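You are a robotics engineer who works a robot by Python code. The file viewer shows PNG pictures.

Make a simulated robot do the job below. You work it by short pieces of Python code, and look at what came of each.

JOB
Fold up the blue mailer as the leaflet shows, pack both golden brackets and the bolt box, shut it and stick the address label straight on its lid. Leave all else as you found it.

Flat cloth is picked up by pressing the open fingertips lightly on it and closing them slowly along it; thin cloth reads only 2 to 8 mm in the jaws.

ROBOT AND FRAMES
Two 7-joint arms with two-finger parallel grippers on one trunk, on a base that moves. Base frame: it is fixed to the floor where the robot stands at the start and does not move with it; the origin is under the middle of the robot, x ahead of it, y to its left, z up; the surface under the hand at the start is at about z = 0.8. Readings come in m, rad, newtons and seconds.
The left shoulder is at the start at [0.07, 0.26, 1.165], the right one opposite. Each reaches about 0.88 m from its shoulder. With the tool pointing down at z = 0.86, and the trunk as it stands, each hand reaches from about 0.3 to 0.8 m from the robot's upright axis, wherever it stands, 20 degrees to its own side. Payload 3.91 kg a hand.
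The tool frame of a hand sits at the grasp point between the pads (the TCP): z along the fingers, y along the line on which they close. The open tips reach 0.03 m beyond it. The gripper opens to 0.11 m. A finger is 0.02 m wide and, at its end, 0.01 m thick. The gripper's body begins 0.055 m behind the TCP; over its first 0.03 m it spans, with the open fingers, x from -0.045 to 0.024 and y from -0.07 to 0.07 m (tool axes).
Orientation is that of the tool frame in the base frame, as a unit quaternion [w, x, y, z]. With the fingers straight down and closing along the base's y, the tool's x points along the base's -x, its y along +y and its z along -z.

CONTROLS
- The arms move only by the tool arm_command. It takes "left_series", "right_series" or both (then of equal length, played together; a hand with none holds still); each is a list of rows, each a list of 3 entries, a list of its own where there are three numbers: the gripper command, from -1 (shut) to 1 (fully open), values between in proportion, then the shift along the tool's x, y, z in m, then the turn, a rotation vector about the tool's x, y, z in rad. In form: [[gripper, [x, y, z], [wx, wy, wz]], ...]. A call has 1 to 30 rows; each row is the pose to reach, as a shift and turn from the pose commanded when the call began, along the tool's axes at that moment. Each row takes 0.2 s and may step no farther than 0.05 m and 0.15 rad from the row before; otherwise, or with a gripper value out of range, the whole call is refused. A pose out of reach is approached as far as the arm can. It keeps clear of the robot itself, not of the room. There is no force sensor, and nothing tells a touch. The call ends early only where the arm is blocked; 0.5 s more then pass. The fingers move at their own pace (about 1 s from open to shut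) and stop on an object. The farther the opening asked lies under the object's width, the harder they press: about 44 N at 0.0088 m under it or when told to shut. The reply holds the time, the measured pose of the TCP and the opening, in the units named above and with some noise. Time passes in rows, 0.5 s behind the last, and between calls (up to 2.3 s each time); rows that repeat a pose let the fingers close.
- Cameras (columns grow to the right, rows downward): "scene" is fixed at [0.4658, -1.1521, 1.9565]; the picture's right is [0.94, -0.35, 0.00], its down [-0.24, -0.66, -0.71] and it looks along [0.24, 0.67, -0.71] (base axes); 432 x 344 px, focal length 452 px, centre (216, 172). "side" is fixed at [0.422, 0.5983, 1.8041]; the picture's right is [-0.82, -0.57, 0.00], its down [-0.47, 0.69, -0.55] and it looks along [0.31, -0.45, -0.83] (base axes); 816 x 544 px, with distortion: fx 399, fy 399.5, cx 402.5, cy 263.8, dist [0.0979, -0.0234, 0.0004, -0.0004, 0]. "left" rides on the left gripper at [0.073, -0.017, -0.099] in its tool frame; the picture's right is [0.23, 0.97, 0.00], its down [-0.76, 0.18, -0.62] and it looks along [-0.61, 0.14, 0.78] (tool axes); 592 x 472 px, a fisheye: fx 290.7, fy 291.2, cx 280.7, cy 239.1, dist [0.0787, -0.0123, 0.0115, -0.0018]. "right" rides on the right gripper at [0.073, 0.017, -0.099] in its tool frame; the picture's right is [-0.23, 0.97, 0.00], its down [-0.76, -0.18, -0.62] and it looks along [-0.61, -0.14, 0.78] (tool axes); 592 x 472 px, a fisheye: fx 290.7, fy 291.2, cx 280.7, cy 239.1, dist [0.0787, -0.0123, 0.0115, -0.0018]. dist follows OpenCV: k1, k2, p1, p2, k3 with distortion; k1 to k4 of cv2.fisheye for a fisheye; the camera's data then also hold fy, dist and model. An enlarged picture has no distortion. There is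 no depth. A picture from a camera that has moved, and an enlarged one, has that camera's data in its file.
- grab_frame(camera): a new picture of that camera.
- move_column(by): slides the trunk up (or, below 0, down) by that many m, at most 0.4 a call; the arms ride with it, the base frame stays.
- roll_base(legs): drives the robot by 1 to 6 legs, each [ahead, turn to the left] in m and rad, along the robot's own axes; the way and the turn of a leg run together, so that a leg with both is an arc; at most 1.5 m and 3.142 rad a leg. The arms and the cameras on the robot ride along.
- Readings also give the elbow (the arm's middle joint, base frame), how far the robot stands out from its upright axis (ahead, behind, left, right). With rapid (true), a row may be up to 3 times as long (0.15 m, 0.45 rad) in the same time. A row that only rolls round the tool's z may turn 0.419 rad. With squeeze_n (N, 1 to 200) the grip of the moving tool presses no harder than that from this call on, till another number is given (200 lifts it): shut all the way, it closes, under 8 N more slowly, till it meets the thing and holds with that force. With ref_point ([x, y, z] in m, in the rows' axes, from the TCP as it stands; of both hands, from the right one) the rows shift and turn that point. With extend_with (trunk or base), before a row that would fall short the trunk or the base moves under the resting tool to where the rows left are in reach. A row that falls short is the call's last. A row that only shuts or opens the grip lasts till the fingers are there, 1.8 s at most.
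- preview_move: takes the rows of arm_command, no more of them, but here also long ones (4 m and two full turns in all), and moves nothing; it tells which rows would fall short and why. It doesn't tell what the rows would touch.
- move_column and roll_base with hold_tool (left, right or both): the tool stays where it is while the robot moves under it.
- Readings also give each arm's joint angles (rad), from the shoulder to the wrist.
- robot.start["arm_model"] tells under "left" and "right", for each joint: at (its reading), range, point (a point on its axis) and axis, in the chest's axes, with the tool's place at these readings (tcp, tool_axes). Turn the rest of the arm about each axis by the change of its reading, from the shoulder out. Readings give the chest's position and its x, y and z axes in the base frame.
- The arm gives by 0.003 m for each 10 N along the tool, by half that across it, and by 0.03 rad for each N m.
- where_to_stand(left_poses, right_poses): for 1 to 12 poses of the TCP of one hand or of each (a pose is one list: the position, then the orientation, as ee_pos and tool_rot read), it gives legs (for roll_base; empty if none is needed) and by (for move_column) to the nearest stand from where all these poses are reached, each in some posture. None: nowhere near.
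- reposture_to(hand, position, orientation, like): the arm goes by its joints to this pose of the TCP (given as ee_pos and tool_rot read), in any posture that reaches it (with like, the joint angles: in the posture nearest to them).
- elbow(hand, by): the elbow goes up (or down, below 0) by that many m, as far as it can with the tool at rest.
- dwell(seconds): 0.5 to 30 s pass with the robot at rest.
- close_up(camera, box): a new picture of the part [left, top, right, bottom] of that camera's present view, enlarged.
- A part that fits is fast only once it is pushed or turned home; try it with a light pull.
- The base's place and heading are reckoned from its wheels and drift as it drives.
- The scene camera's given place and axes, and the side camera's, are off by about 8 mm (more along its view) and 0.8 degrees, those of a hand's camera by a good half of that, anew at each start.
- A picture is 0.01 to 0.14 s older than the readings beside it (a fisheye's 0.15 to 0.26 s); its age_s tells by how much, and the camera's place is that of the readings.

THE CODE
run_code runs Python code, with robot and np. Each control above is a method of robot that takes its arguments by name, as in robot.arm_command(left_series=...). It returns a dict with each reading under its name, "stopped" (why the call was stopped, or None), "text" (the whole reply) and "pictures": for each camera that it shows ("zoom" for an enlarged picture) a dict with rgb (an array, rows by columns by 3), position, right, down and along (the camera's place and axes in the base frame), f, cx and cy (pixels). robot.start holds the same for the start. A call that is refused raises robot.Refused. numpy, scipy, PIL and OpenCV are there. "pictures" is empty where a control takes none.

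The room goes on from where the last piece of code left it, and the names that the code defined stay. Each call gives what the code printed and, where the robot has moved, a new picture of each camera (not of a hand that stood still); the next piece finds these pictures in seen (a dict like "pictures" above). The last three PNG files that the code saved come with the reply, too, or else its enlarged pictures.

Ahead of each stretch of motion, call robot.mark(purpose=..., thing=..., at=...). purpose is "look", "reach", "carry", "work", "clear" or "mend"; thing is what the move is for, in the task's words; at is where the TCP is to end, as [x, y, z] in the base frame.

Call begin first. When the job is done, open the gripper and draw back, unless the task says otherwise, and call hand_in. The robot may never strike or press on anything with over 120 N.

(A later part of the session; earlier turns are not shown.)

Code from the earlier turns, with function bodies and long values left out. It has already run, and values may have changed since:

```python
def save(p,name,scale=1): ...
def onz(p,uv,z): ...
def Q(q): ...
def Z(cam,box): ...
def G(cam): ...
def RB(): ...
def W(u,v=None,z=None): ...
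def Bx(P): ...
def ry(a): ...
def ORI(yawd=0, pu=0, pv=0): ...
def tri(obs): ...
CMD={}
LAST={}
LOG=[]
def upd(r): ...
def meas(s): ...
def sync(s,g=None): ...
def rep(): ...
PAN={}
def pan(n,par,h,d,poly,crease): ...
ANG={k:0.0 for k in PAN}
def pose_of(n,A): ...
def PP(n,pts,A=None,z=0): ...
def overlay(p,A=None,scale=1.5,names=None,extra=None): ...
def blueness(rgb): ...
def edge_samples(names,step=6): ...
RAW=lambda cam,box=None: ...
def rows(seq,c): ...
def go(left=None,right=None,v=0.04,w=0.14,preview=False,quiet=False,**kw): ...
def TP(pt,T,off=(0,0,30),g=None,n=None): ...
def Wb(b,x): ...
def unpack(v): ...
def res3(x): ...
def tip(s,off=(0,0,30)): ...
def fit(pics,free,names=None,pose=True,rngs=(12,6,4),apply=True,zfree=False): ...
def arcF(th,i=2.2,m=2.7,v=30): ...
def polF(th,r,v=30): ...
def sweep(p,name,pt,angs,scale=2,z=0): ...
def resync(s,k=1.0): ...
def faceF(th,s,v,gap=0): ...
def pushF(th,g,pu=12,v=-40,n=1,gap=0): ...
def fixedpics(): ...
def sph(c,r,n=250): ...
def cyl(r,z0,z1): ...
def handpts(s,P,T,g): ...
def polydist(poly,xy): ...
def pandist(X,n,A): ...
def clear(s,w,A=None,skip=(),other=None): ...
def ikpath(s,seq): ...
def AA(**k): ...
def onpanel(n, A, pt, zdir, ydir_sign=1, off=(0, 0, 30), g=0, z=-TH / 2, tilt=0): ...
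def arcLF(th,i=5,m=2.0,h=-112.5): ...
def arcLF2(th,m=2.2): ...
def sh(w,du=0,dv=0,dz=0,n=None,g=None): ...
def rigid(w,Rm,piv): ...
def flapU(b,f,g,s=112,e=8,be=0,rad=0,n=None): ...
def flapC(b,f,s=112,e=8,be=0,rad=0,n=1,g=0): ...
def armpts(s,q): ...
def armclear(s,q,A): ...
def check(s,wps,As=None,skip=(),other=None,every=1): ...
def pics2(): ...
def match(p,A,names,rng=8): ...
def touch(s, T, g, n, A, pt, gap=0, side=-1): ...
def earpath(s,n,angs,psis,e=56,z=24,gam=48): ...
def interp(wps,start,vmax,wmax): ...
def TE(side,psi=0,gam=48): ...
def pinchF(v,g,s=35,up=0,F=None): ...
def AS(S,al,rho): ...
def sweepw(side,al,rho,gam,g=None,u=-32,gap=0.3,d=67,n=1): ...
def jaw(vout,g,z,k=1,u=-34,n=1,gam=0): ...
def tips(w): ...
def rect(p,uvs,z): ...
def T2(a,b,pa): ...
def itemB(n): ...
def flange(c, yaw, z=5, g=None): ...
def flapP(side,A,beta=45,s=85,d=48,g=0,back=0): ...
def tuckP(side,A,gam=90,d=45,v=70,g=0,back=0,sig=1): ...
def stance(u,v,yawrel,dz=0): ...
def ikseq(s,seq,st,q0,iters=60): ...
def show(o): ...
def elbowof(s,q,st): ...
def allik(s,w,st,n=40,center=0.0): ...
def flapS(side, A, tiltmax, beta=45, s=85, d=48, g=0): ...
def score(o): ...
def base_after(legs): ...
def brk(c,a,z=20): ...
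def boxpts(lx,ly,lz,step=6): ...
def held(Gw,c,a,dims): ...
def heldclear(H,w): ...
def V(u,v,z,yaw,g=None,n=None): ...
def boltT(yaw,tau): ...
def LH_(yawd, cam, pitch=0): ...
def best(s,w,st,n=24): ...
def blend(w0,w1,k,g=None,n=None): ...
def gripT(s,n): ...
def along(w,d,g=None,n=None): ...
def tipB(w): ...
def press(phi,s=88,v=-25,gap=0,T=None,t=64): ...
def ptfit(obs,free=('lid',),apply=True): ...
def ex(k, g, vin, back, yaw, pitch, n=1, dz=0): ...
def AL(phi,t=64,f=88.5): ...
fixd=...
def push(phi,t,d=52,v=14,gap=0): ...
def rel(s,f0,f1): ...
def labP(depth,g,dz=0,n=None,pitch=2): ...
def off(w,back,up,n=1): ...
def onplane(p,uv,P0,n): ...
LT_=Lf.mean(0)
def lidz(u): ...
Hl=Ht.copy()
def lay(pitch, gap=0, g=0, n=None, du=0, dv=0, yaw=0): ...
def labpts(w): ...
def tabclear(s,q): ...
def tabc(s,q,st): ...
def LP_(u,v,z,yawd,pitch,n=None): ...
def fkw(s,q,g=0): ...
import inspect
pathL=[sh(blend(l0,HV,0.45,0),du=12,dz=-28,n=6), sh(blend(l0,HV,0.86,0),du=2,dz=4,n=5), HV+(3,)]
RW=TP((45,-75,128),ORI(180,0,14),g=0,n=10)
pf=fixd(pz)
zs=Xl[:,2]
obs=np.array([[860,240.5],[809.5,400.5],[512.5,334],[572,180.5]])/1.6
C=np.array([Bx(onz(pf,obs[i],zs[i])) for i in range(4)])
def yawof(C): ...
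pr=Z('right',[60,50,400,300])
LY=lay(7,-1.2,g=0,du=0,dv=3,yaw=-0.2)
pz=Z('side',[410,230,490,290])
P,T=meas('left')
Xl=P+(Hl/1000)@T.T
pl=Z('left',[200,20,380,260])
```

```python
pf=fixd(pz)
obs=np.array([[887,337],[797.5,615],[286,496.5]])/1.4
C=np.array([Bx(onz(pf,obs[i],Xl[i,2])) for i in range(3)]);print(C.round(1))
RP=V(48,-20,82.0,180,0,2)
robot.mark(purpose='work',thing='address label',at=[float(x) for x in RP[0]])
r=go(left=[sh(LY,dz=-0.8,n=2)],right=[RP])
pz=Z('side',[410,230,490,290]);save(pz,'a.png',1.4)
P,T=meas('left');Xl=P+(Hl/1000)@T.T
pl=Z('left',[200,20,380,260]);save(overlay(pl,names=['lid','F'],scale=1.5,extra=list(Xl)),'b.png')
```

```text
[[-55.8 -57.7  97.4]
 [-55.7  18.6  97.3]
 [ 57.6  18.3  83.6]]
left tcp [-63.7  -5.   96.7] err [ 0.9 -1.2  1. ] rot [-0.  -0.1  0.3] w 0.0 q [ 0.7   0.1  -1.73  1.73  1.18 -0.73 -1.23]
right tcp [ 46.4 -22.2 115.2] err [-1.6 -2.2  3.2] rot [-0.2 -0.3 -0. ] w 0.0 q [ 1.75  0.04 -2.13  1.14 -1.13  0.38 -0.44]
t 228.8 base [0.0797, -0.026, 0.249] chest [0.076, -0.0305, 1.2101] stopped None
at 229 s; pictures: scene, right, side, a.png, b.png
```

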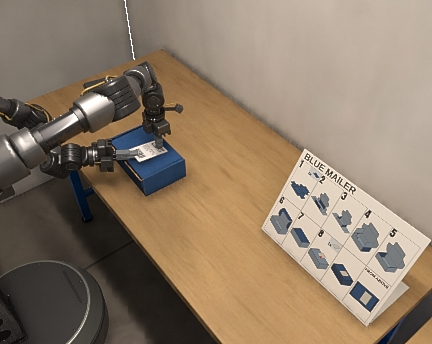

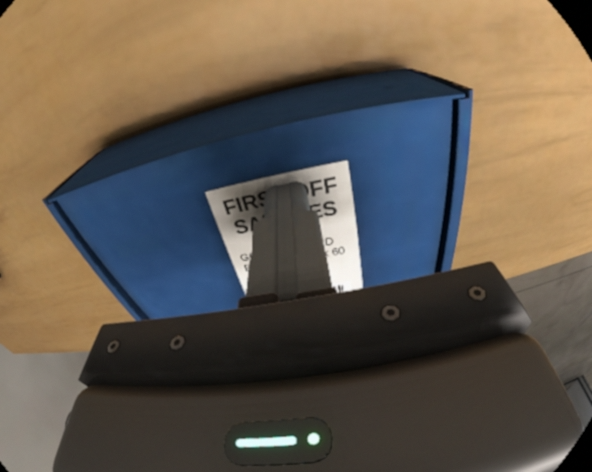

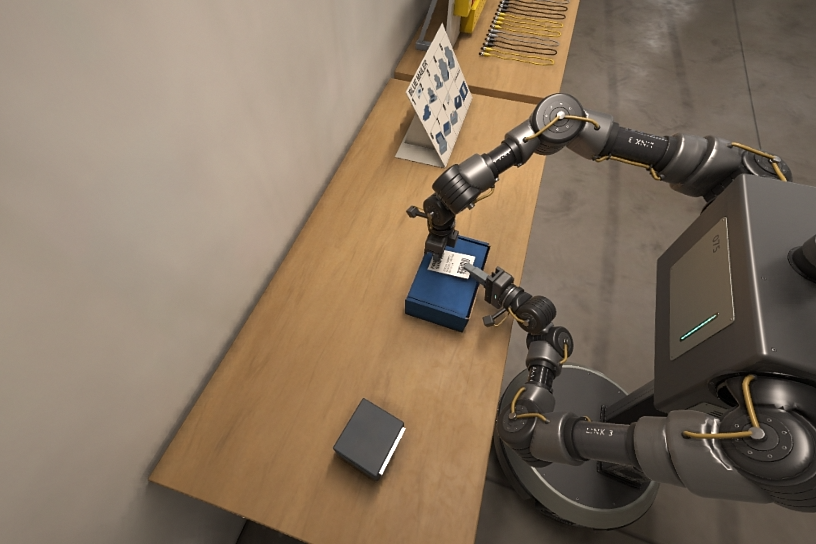

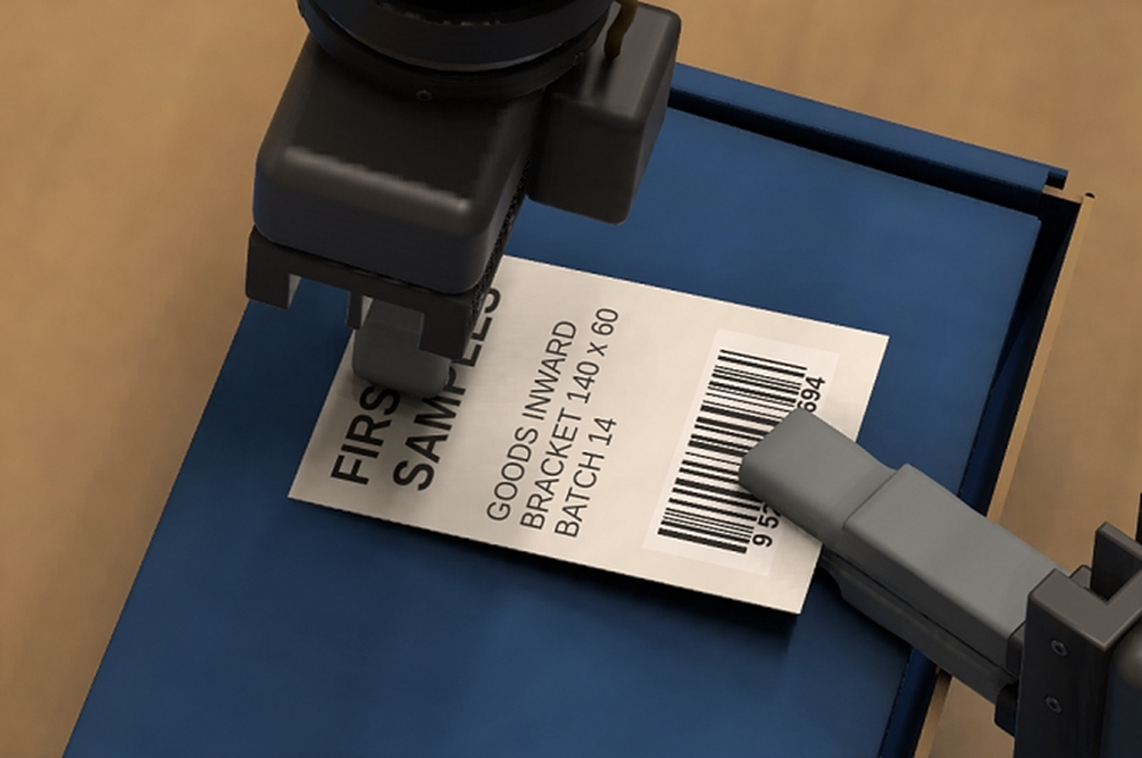

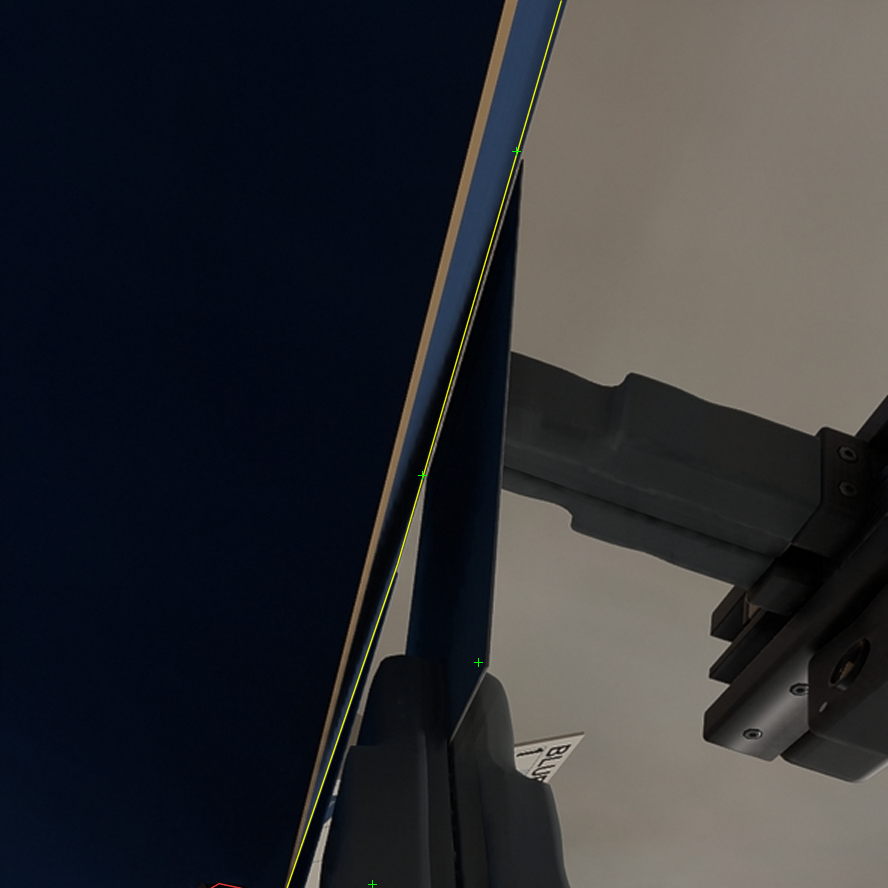

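```python
l1=tuple(CMD['left'])
d=l1[1][:,2].copy();d[2]=0;d/=np.linalg.norm(d);db=RB().T@d
def back(s,dz,g,n): return sh(l1,du=-s*db[0],dv=-s*db[1],dz=dz,g=g,n=n)
p=[back(0,2.0,6,2),back(12,2.2,6,2),back(26,2.6,6,2),back(55,8,6,2)]
for w in p: print(Bx(w[0]).round(1),clear('left',w))
robot.mark(purpose='clear',thing='address label',at=[float(x) for x in p[-1][0]])
r=go(left=p[:1],quiet=True);print(LAST['left_gripper_width'])
if LAST['left_gripper_width']>0.003:
    r=go(left=p[1:])
pz=Z('side',[410,230,490,290]);save(pz,'a.png',1.4)
pl=Z('left',[200,20,380,260]);save(overlay(pl,names=['lid','F'],scale=1.5),'b.png')
```

```text
[-64.6  -3.9  97.7] {'body': ('F', 16.3), 'fing': ('lid', -1.0)}
[-75.4   1.3  97.9] {'body': ('F', 27.0), 'fing': ('F', -0.7)}
[-88.    7.4  98.3] {'body': ('F', 39.5), 'fing': ('F', -0.9)}
[-114.2   19.9  103.7] {'body': ('base', 45.0), 'fing': ('F', 5.2)}
0.0063
left tcp [-113.7   18.3  106.1] err [ 0.5 -1.6  2.4] rot [ 0.1 -0.1  0.2] w 6.1 q [ 0.48  0.14 -1.6   1.94  1.22 -0.64 -1.54]
right tcp [ 45.8 -20.4 112.3] err [-2.2 -0.4  0.3] rot [-0.1 -0.2 -0. ] w 0.0 q [ 1.74  0.04 -2.13  1.14 -1.13  0.38 -0.44]
t 231.3 base [0.0797, -0.0261, 0.249] chest [0.0746, -0.029, 1.2097] stopped None
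at 231 s; pictures: scene, right, left, side, a.png, b.png
```

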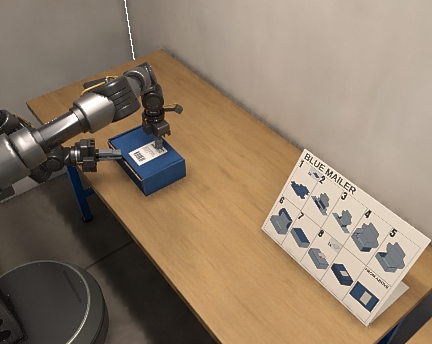

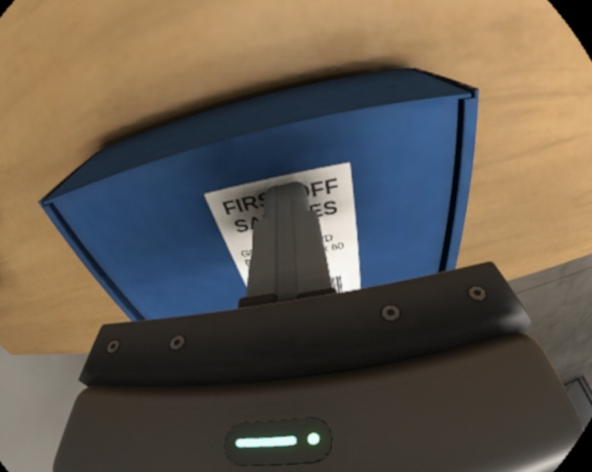

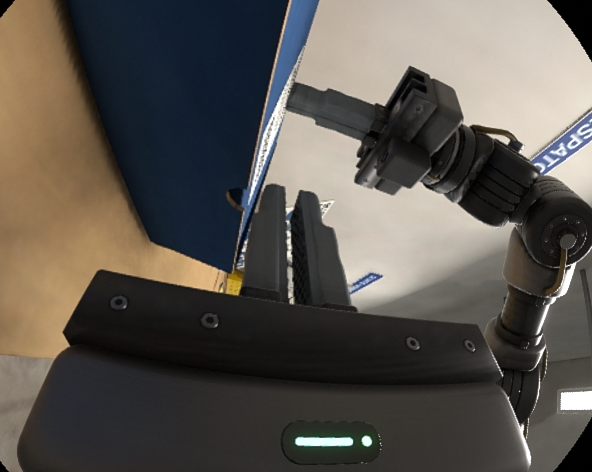

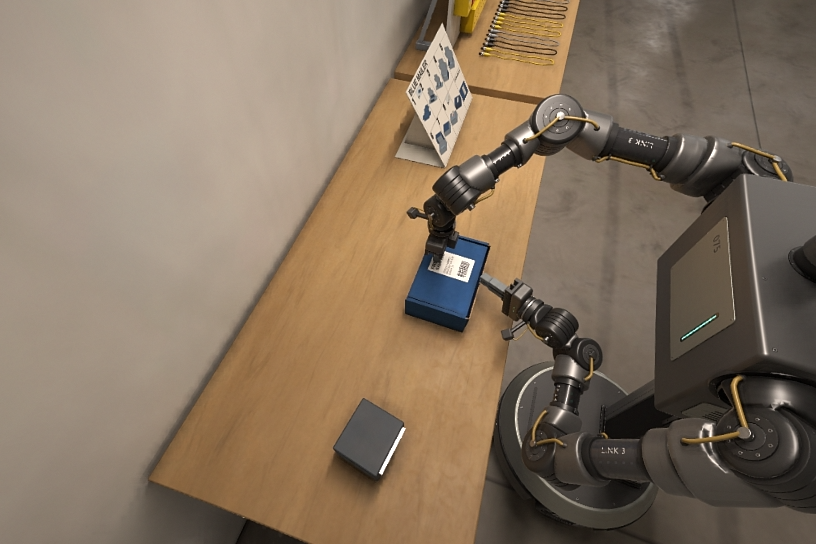

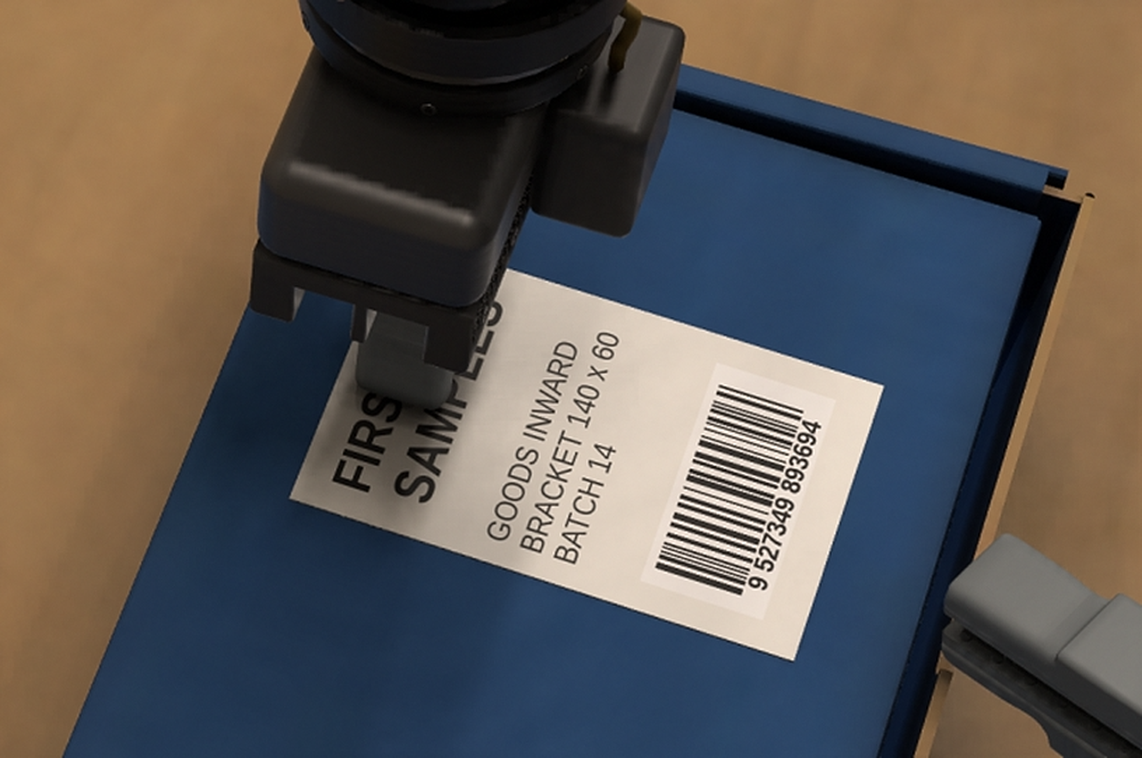

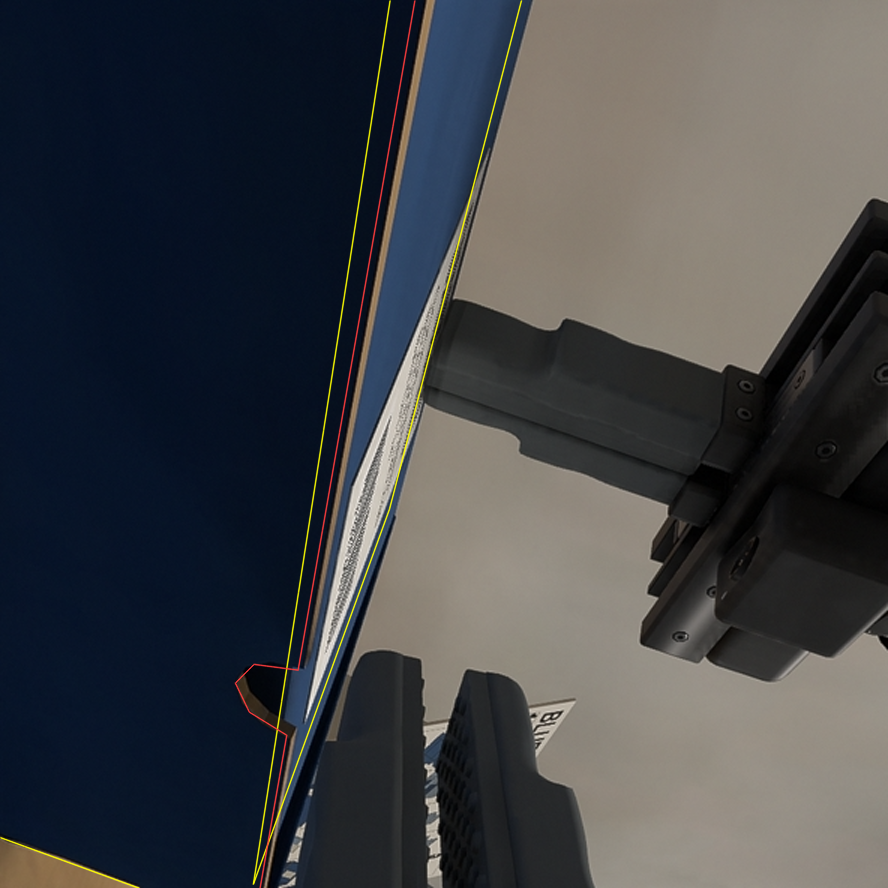

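```python
pf=fixd(pz)
obs=np.array([[884,385.5],[794,661],[289.5,497.5]])/1.4
C=np.array([Bx(onz(pf,obs[i],W(0,0,lidz(u)+0.3)[2])) for i,u in enumerate((-57,-57,57))]);print(C.round(1))
print('yaw',np.degrees(np.arctan2(*(C[2]-C[1])[[1,0]])).round(2),(np.degrees(np.arctan2(*(C[1]-C[0])[[1,0]]))-90).round(2),'centre',((C[0]+C[2])/2).round(1))
for n in ['base','F','B','lid','T','LFL','EFL','EBL','OL','ML','IL']:
    print(n,{k:(np.round(v,1).tolist() if not isinstance(v,str) and v is not None else v) for k,v in PAN[n].items()})
    print('   ->',PP(n,PAN[n]['poly'],ANG).round(1).tolist())
for L in LOG[-40:]:
    print(round(L['time_s'],1),'R',Bx(np.array(L['right_ee_pos'])+Q(L['right_tool_rot'])@np.array([0,0,0.03])).round(1),'L',Bx(np.array(L['left_ee_pos'])+Q(L['left_tool_rot'])@np.array([0,0,0.03])).round(1))
```

```text
[[-57.8 -57.5  79.7]
 [-57.4  18.7  79.7]
 [ 56.9  17.9  83.1]]
yaw -0.42 -0.31 centre [ -0.5 -19.8  81.4]
base {'par': None, 'h': [0.0, 0.0], 'd': [1.0, 0.0], 'poly': [[-82.0, -126.0], [-82.0, 126.0], [82.0, 126.0], [82.0, -126.0]], 'crease': [0, 1, 2, 3]}
   -> [[-82.0, -126.0, 0.0], [-82.0, 126.0, 0.0], [82.0, 126.0, 0.0], [82.0, -126.0, 0.0]]
F {'par': 'base', 'h': [-82.0, 0.0], 'd': [-1.0, 0.0], 'poly': [[-82.0, -123.5], [-164.5, -123.5], [-164.5, -10.5], [-157.0, -7.5], [-154.0, 0.0], [-157.0, 7.5], [-164.5, 10.5], [-164.5, 123.5], [-82.0, 123.5]], 'crease': [0, 7, 8]}
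   -> [[-80.6, -123.5, -1.3], [-87.1, -123.5, 81.0], [-87.1, -10.5, 81.0], [-86.5, -7.5, 73.5], [-86.3, 0.0, 70.5], [-86.5, 7.5, 73.5], [-87.1, 10.5, 81.0], [-87.1, 123.5, 81.0], [-80.6, 123.5, -1.3]]
B {'par': 'base', 'h': [82.0, 0.0], 'd': [1.0, 0.0], 'poly': [[82.0, -123.5], [165.5, -123.5], [165.5, 123.5], [82.0, 123.5]], 'crease': [0, 1, 2, 3]}
   -> [[80.6, -123.5, -1.4], [80.6, -123.5, 82.1], [80.6, 123.5, 82.1], [80.6, 123.5, -1.4]]
lid {'par': 'B', 'h': [165.5, 0.0], 'd': [1.0, 0.0], 'poly': [[165.5, -115.0], [325.5, -115.0], [325.5, 115.0], [165.5, 115.0]], 'crease': [0, 1, 2, 3]}
   -> [[82.0, -115.0, 80.7], [-77.9, -115.0, 76.0], [-77.9, 115.0, 76.0], [82.0, 115.0, 80.7]]
T {'par': 'lid', 'h': [325.5, 0.0], 'd': [1.0, 0.0], 'poly': [[325.5, -110.5], [382.0, -110.5], [392.0, -107.5], [399.5, -100.5], [402.5, -90.0], [402.5, 90.0], [399.5, 100.5], [392.0, 107.5], [382.0, 110.5], [325.5, 110.5]], 'crease': [9]}
   -> [[-76.5, -110.5, 77.5], [-71.9, -110.5, 21.2], [-71.1, -107.5, 11.2], [-70.5, -100.5, 3.7], [-70.2, -90.0, 0.7], [-70.2, 90.0, 0.7], [-70.5, 100.5, 3.7], [-71.1, 107.5, 11.2], [-71.9, 110.5, 21.2], [-76.5, 110.5, 77.5]]
LFL {'par': 'lid', 'h': [0.0, 115.0], 'd': [0.0, 1.0], 'poly': [[168.0, 115.0], [170.0, 128.0], [175.0, 140.0], [186.0, 154.0], [200.0, 166.0], [218.0, 178.5], [235.5, 189.0], [292.0, 189.0], [318.0, 115.0]], 'crease': [8]}
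   -> [[79.5, 113.6, 82.0], [77.9, 113.9, 68.9], [73.2, 114.3, 56.8], [62.7, 114.6, 42.5], [49.0, 114.9, 30.1], [31.4, 115.3, 17.1], [14.2, 115.5, 6.0], [-42.2, 115.5, 4.4], [-70.4, 113.6, 77.5]]
EFL {'par': 'F', 'h': [0.0, 123.0], 'd': [0.0, 1.0], 'poly': [[-85.0, 123.5], [-85.0, 196.5], [-89.0, 200.5], [-147.0, 200.5], [-159.0, 176.0], [-162.5, 123.5]], 'crease': [5]}
   -> [[-81.7, 121.6, 1.6], [-9.0, 123.5, 7.4], [-5.3, 123.6, 11.7], [-9.9, 123.6, 69.5], [-35.2, 123.0, 79.5], [-87.8, 121.6, 78.9]]
EBL {'par': 'B', 'h': [0.0, 123.0], 'd': [0.0, 1.0], 'poly': [[85.0, 123.5], [85.0, 196.5], [89.0, 200.5], [147.0, 200.5], [159.3, 176.0], [163.0, 123.5]], 'crease': [5]}
   -> [[81.4, 121.6, 1.6], [8.5, 124.8, 1.6], [4.5, 125.0, 5.6], [4.5, 125.0, 63.6], [29.0, 123.9, 75.9], [81.4, 121.6, 79.6]]
OL {'par': 'base', 'h': [0.0, 126.0], 'd': [0.0, 1.0], 'poly': [[-83.0, 126.0], [-83.0, 209.7], [83.0, 209.7], [83.0, 126.0]], 'crease': [1, 3]}
   -> [[-83.0, 124.6, -1.4], [-83.0, 124.6, 82.3], [83.0, 124.6, 82.3], [83.0, 124.6, -1.4]]
ML {'par': 'OL', 'h': [0.0, 209.7], 'd': [0.0, 1.0], 'poly': [[-79.3, 209.7], [-79.3, 215.7], [79.3, 215.7], [79.3, 209.7]], 'crease': [1, 3]}
   -> [[-79.3, 126.0, 80.9], [-79.3, 120.0, 80.9], [79.3, 120.0, 80.9], [79.3, 126.0, 80.9]]
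IL {'par': 'ML', 'h': [0.0, 215.7], 'd': [0.0, 1.0], 'poly': [[-79.3, 215.7], [-75.8, 297.3], [-59.0, 297.3], [-57.0, 301.0], [-29.0, 301.0], [-27.0, 297.3], [27.0, 297.3], [29.0, 301.0], [57.0, 301.0], [59.0, 297.3], [75.8, 297.3], [79.3, 215.7]], 'crease': [11]}
   -> [[-79.3, 121.4, 82.3], [-75.8, 121.4, 0.7], [-59.0, 121.4, 0.7], [-57.0, 121.4, -3.0], [-29.0, 121.4, -3.0], [-27.0, 121.4, 0.7], [27.0, 121.4, 0.7], [29.0, 121.4, -3.0], [57.0, 121.4, -3.0], [59.0, 121.4, 0.7], [75.8, 121.4, 0.7], [79.3, 121.4, 82.3]]
135.9 R [ -34.4 -343.   191. ] L [210.5 317.1 127.3]
138.4 R [ -33.9 -343.3  189.6] L [350.8 587.3  41.2]
140.1 R [ -33.9 -343.3  189.5] L [354.1 583.9   1.9]
142.6 R [ -33.7 -343.6  189.4] L [182.1 303.1 115.2]
144.6 R [-158.2 -310.2  189.6] L [ 55.8 337.4 115.6]
147.8 R [-158.2 -311.6  189.4] L [ 14.2 -30.   14.1]
148.6 R [-158.6 -311.5  189.5] L [ 14.7 -30.9   5.2]
153.0 R [-158.6 -311.3  189.6] L [214.9 315.3  38.3]
154.3 R [-158.4 -311.3  189.6] L [214.1 316.2   2.6]
158.6 R [-159.4 -311.6  189.3] L [-49.6 -30.3  38.7]
159.4 R [-159.3 -311.7  189.4] L [-53.4 -29.8   6.1]
163.3 R [-159.5 -311.2  189.7] L [286.  319.7  45.9]
164.8 R [ -65.7 -335.1  188.9] L [377.8 293.7  45.8]
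166.7 R [ -67.3 -335.   189.8] L [393.4 295.4  -0.1]
169.1 R [ -67.  -335.   189.7] L [254.1 264.4 112.5]
172.0 R [-208.5 -259.8  190.3] L [-42.4 399.4 114.1]
176.4 R [ 102.  -136.1  408.5] L [ -1.6  77.9 110.1]
178.2 R [ 101.9 -135.4  309.9] L [-1.1 78.6 11.5]
178.8 R [ 101.9 -136.1  308.2] L [ 0.  77.2  2.6]
181.7 R [ 102.1 -136.1  307.9] L [ 96.8 204.3 223.9]
183.7 R [101.5 -71.8 272.9] L [ 89.5 166.5 154.6]
186.7 R [ 72.4 -72.4 235.8] L [ 90.8 168.8 154.8]
191.9 R [  94.  -211.1  170. ] L [ 89.4 166.  154.5]
194.4 R [  99.5 -161.7  155.3] L [ 89.7 165.8 154.7]
197.8 R [  31.9 -110.4  149.4] L [ 27.  111.6 150.3]
199.4 R [   3.8 -113.6  114.9] L [ -1.1 111.3 115.6]
203.9 R [ 42.8 -26.3 161.1] L [ -1.6 111.5 115.1]
208.0 R [ 41.7 -27.5 160.5] L [-60.2  11.  209. ]
210.2 R [ 16.2 -25.5 131.3] L [-77.1  12.1 121.5]
211.2 R [ 10.4 -24.7 121.9] L [-80.8  12.8  97.5]
215.7 R [ -6.4 -26.9  83.2] L [-54.2 497.2  81.8]
217.1 R [ 42.7 -77.4 127.7] L [-54.3 497.4  81.8]
219.0 R [ 43.1 -77.7 128. ] L [-21.3 472.3  72.2]
220.3 R [ 43.2 -77.7 127.9] L [-58.5 478.9 113.4]
222.9 R [ 44.4 -77.4 285.7] L [-57.7 480.2 271.7]
226.6 R [ 43.4 -76.8 128.9] L [-36.  -21.2 105.3]
228.1 R [ 47.1 -21.1  93. ] L [-37.2 -18.   95.1]
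228.8 R [ 46.6 -22.3  85.2] L [-36.7 -17.8  93.4]
229.7 R [ 46.2 -22.1  84.9] L [-35.8 -18.6  96.4]
231.3 R [ 46.  -20.5  82.3] L [-86.8   5.6 102.8]
at 231 s; pictures: none, as the robot has not moved
```

```python
Tn=RB()@ry(20)@RB().T@LH_(-25.25,1)
cs=np.array([[a*10,b*10,30] for a in(-1,1) for b in(-1,1)],float)
cb=cs@(RB().T@Tn).T;k=cb[:,0].argmax();print(cs[k],cb.round(1))
def NUD(u,n=None,g=0,z=72): return TP((u,24,z),Tn,cs[k],g,n)
for u in(-97,-88,-82): print(u,Bx(NUD(u)[0]).round(1),clear('left',NUD(u)))
lp=[NUD(-103,3,z=104),NUD(-98,3)]
for w in interp(lp,CMD['left'],.04,.14): print(Bx(w[0]).round(1),clear('left',w))
rp=[V(47,-20,79,180,0,1),V(47,-20,79,180,0,1),V(47,-20,89,180,0,1),V(12,-20,89,180,44,2),V(12,-20,86,180,44,1),V(12,-20,78,180,44,1),V(12,-20,78,180,44,2),V(12,-20,88,180,44,1),V(-40,-20,87,180,44,2),V(-40,-20,76.5,180,44,2)]
go(left=lp+[NUD(-82,3)],right=rp,preview=True)
```

```text
[10. 10. 30.] [[ 18.1 -21.8 -17.2]
 [ 24.9 -21.8   1.6]
 [ 26.1  -3.8 -20.1]
 [ 32.9  -3.8  -1.3]]
-97 [-129.9   27.8   73.3] {'body': ('table', 36.3), 'fing': ('F', 7.8)}
-88 [-120.9   27.8   73.3] {'body': ('table', 36.3), 'fing': ('F', -1.2)}
-82 [-114.9   27.8   73.3] {'body': ('table', 36.3), 'fing': ('F', -1.2)}
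[-121.4   22.5  104.2] {'body': ('base', 45.0), 'fing': ('F', 5.7)}
[-128.7   25.1  104.8] {'body': ('base', 45.0), 'fing': ('F', 12.4)}
[-135.9   27.8  105.3] {'body': ('base', 45.0), 'fing': ('F', 20.1)}
[-134.3   27.8   94.7] {'body': ('base', 45.0), 'fing': ('F', 14.9)}
[-132.6   27.8   84. ] {'body': ('base', 45.0), 'fing': ('F', 9.9)}
[-130.9   27.8   73.3] {'body': ('table', 36.3), 'fing': ('F', 8.8)}
14 rows: every row is in reach
(s, q, A)
at 231 s; pictures: scene, side
```

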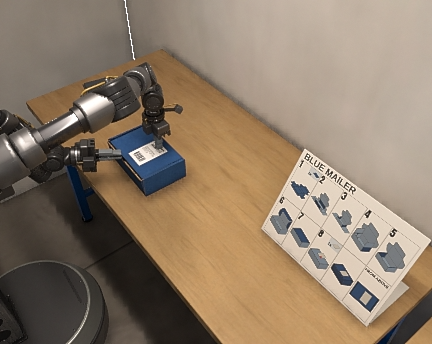

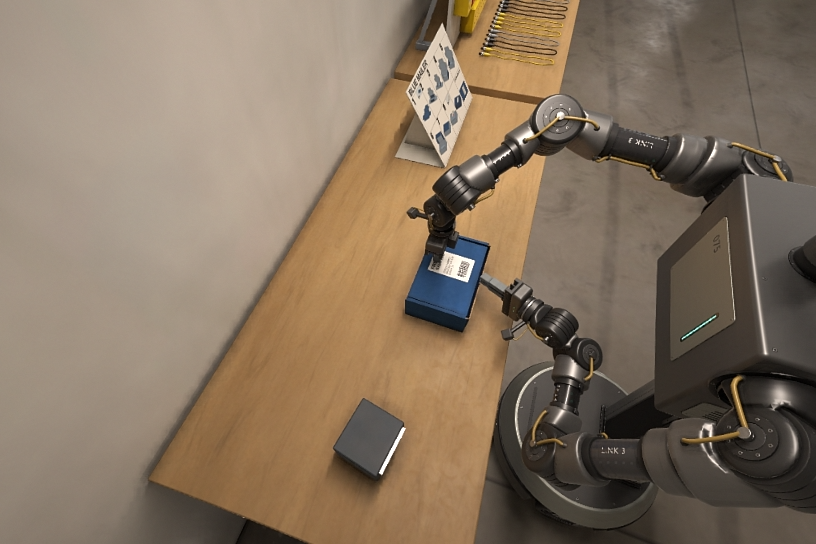

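```python
robot.mark(purpose='work',thing='address label',at=[float(x) for x in rp[-1][0]])
r=go(left=lp,right=rp)
pz=Z('side',[395,220,500,340]);save(overlay(fixd(pz),names=['lid','F'],scale=1.5),'a.png')
P,T=meas('left')
pl=Z('left',[160,60,400,320]);save(overlay(pl,names=['lid','F'],scale=1.5,extra=[P+T@cs[k]/1000]),'b.png')
print(Bx(P+T@cs[k]/1000))
```

```text
left tcp [-130.2   25.6   75.1] err [ 0.7 -2.1  1.8] rot [-0.4 -0.3 -0.1] w 0.0 q [ 0.35  0.14 -1.43  2.    1.09 -0.8  -1.54]
right tcp [-40.9 -20.7 110.5] err [-0.9 -0.7  4. ] rot [-0.2 -0.6 -0.2] w 43.4 q [ 1.77  0.18 -2.03  1.61 -1.14  0.17 -0.14]
t 234.5 base [0.0797, -0.026, 0.249] chest [0.0749, -0.0308, 1.2062] stopped None
[-97.3103  21.8013  73.9639]
at 235 s; pictures: scene, right, left, side, a.png, b.png
```

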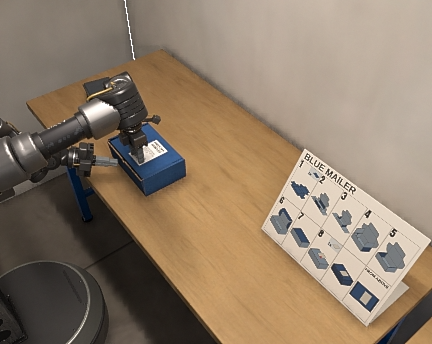

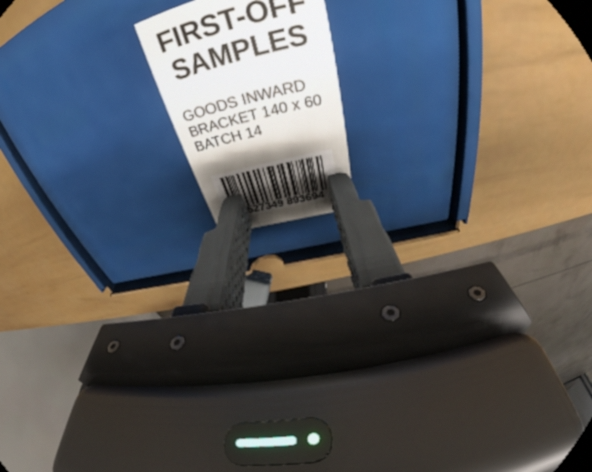

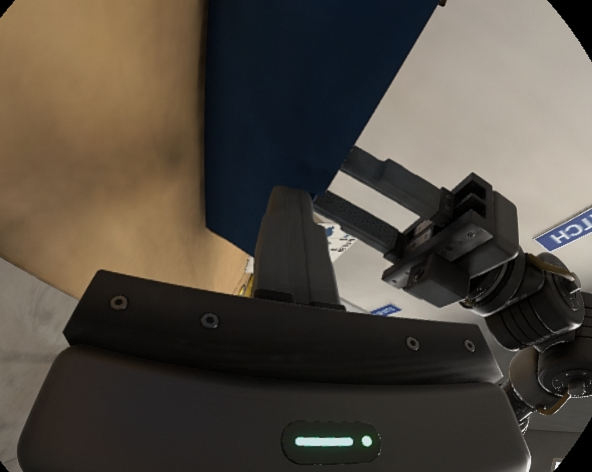

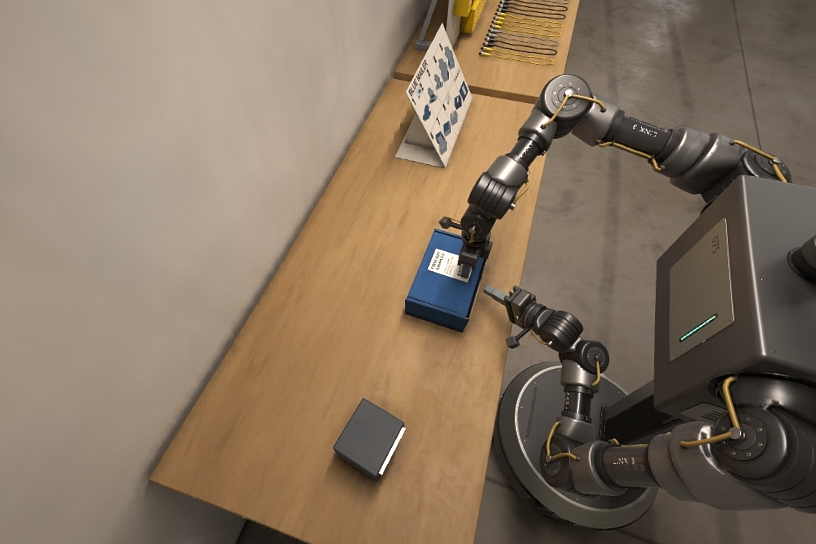

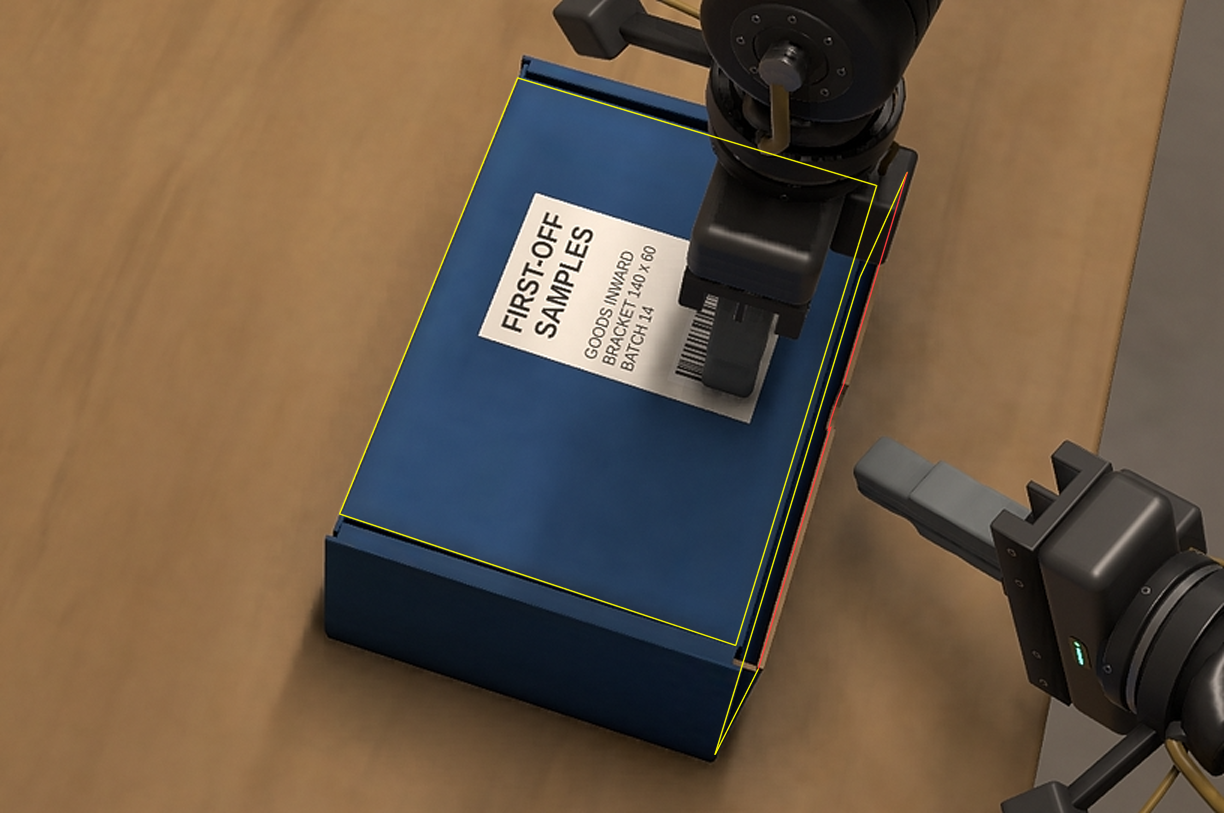

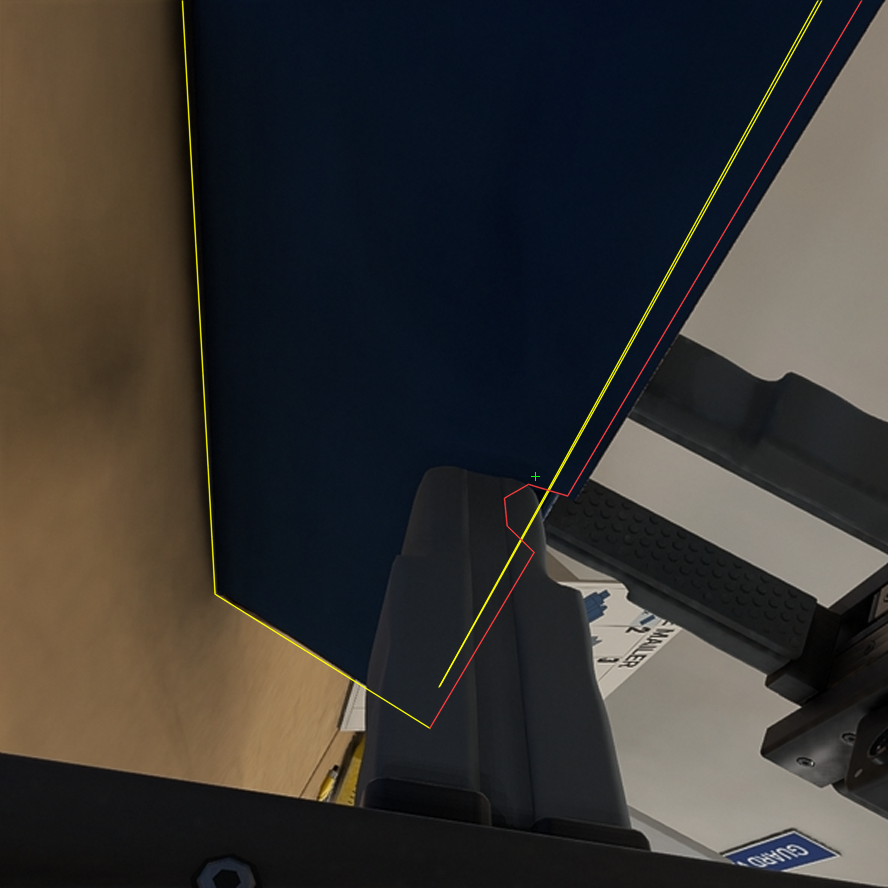

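```python
robot.mark(purpose='work',thing='mailer front wall',at=[float(x) for x in NUD(-81.5)[0]])
r=go(left=[NUD(-88,1,z=71),NUD(-81.5,2,z=71)])
pz=Z('side',[395,220,500,340]);A=dict(ANG);A['F']=90;save(overlay(fixd(pz),A,names=['F'],scale=1.5),'a.png');save(pz,'b.png',1.5)
```

```text
left tcp [-113.    26.4   73. ] err [ 1.4 -1.3  0.7] rot [-0.4 -0.3 -0.1] w 0.0 q [ 0.39  0.15 -1.42  1.97  1.03 -0.81 -1.46]
right tcp [-41.  -20.6 110.5] err [-1.  -0.6  4. ] rot [-0.2 -0.6 -0.2] w 43.4 q [ 1.77  0.18 -2.03  1.61 -1.14  0.17 -0.14]
t 235.6 base [0.0796, -0.0261, 0.249] chest [0.0749, -0.0305, 1.2061] stopped None
at 236 s; pictures: scene, left, side, a.png, b.png
```

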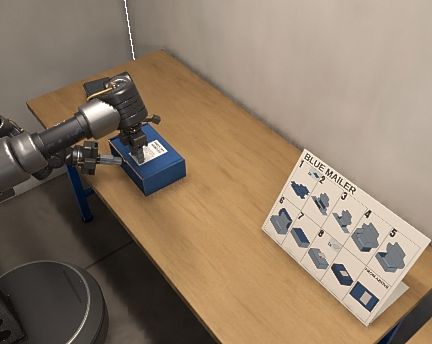

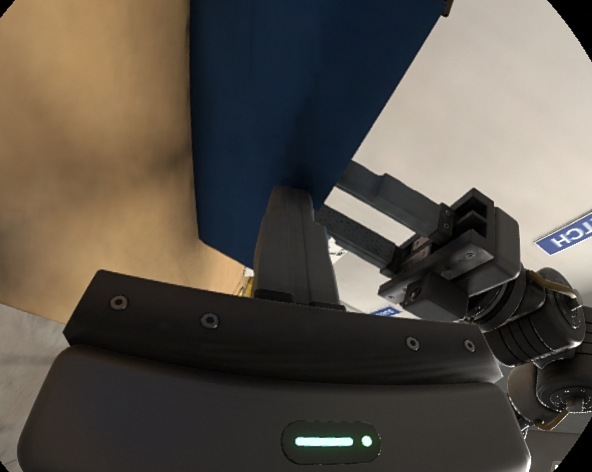

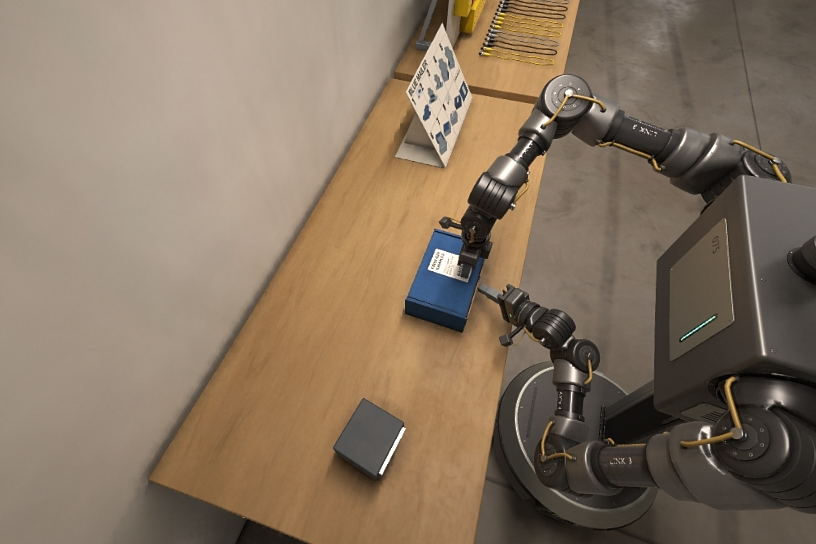

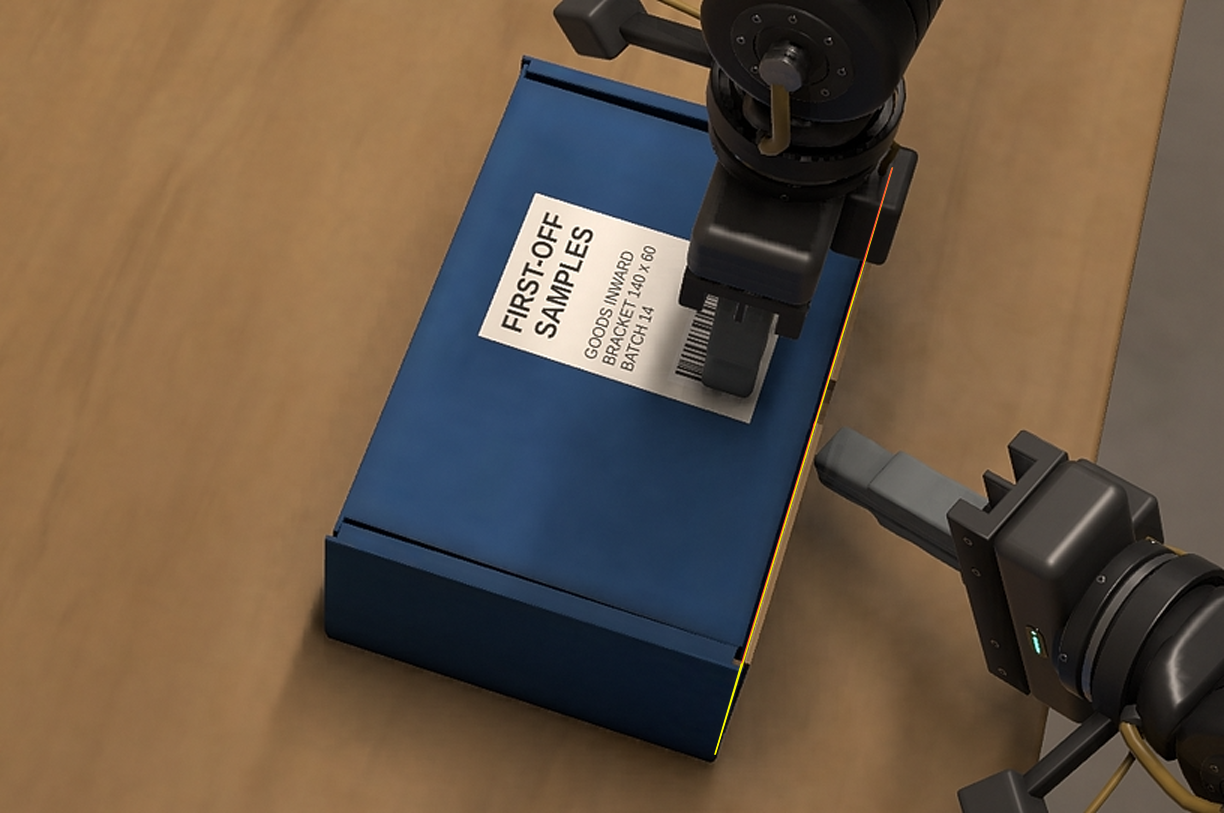

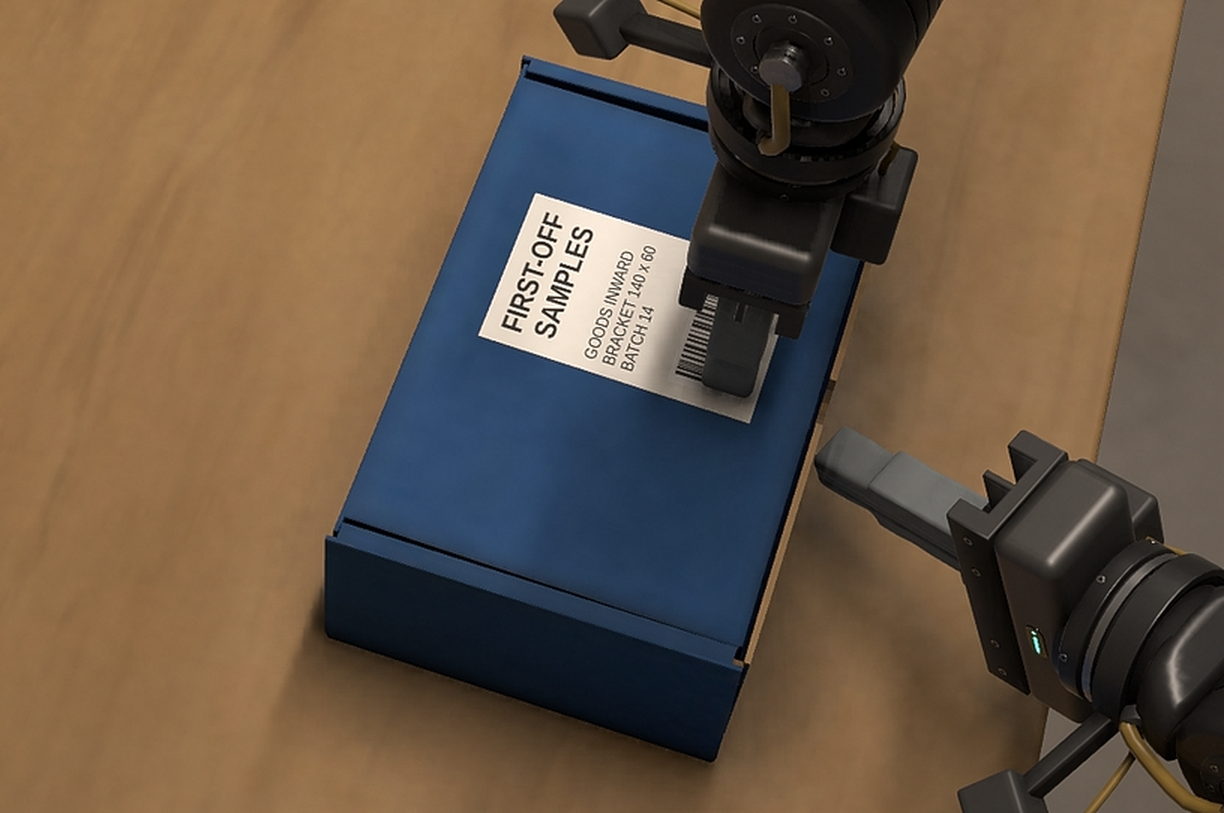

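```python
l2=tuple(CMD['left'])
lp=[along(l2,-22,0,2),sh(l2,du=-62,dv=70,dz=85,g=70,n=4),sh(l2,du=-70,dv=110,dz=130,g=110,n=3)]
rp=[V(-40,-20,76.5,180,44,1),V(-40,-20,100,180,44,2),V(-45,-90,190,180,110,4),V(-48,-130,215,180,110,2)]
for w in interp(lp,CMD['left'],.04,.14): print(Bx(w[0]).round(1),clear('left',w))
if go(left=lp,right=rp,preview=True):
    robot.mark(purpose='clear',thing='blue mailer',at=[float(x) for x in rp[-1][0]])
    r=go(left=lp,right=rp)
    pz=Z('side',[395,220,500,340]);A=dict(ANG);A['F']=89;save(overlay(fixd(pz),A,names=['F','lid'],scale=1.5),'a.png');save(pz,'b.png',1.5)
    ps=Z('scene',[100,115,195,200]);save(ps,'c.png',2.2)
```

```text
[-123.8   32.4   75.7] {'body': ('table', 38.7), 'fing': ('F', 1.4)}
[-133.1   37.1   79.1] {'body': ('table', 42.1), 'fing': ('F', 10.5)}
[-143.9   52.3   98.7] {'body': ('base', 45.0), 'fing': ('F', 26.2)}
[-154.8   67.4  118.2] {'body': ('base', 45.0), 'fing': ('F', 42.5)}
[-165.6   82.6  137.8] {'body': ('base', 45.0), 'fing': ('base', 45.0)}
[-176.4   97.8  157.3] {'body': ('base', 45.0), 'fing': ('base', 45.0)}
[-179.1  111.1  172.3] {'body': ('base', 45.0), 'fing': ('base', 45.0)}
[-181.8  124.4  187.3] {'body': ('base', 45.0), 'fing': ('base', 45.0)}
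[-184.4  137.8  202.3] {'body': ('base', 45.0), 'fing': ('base', 45.0)}
9 rows: left hand would fall short: row 6, 7, 8, 9 (row 6: the arm would meet the robot's body; short by 0.016 m and 0.0 rad; the last pose is in reach with the trunk moved by 0.1 m; with extend_with the robot looks for a place from which the rows are in reach)
at 236 s; pictures: scene, side
```

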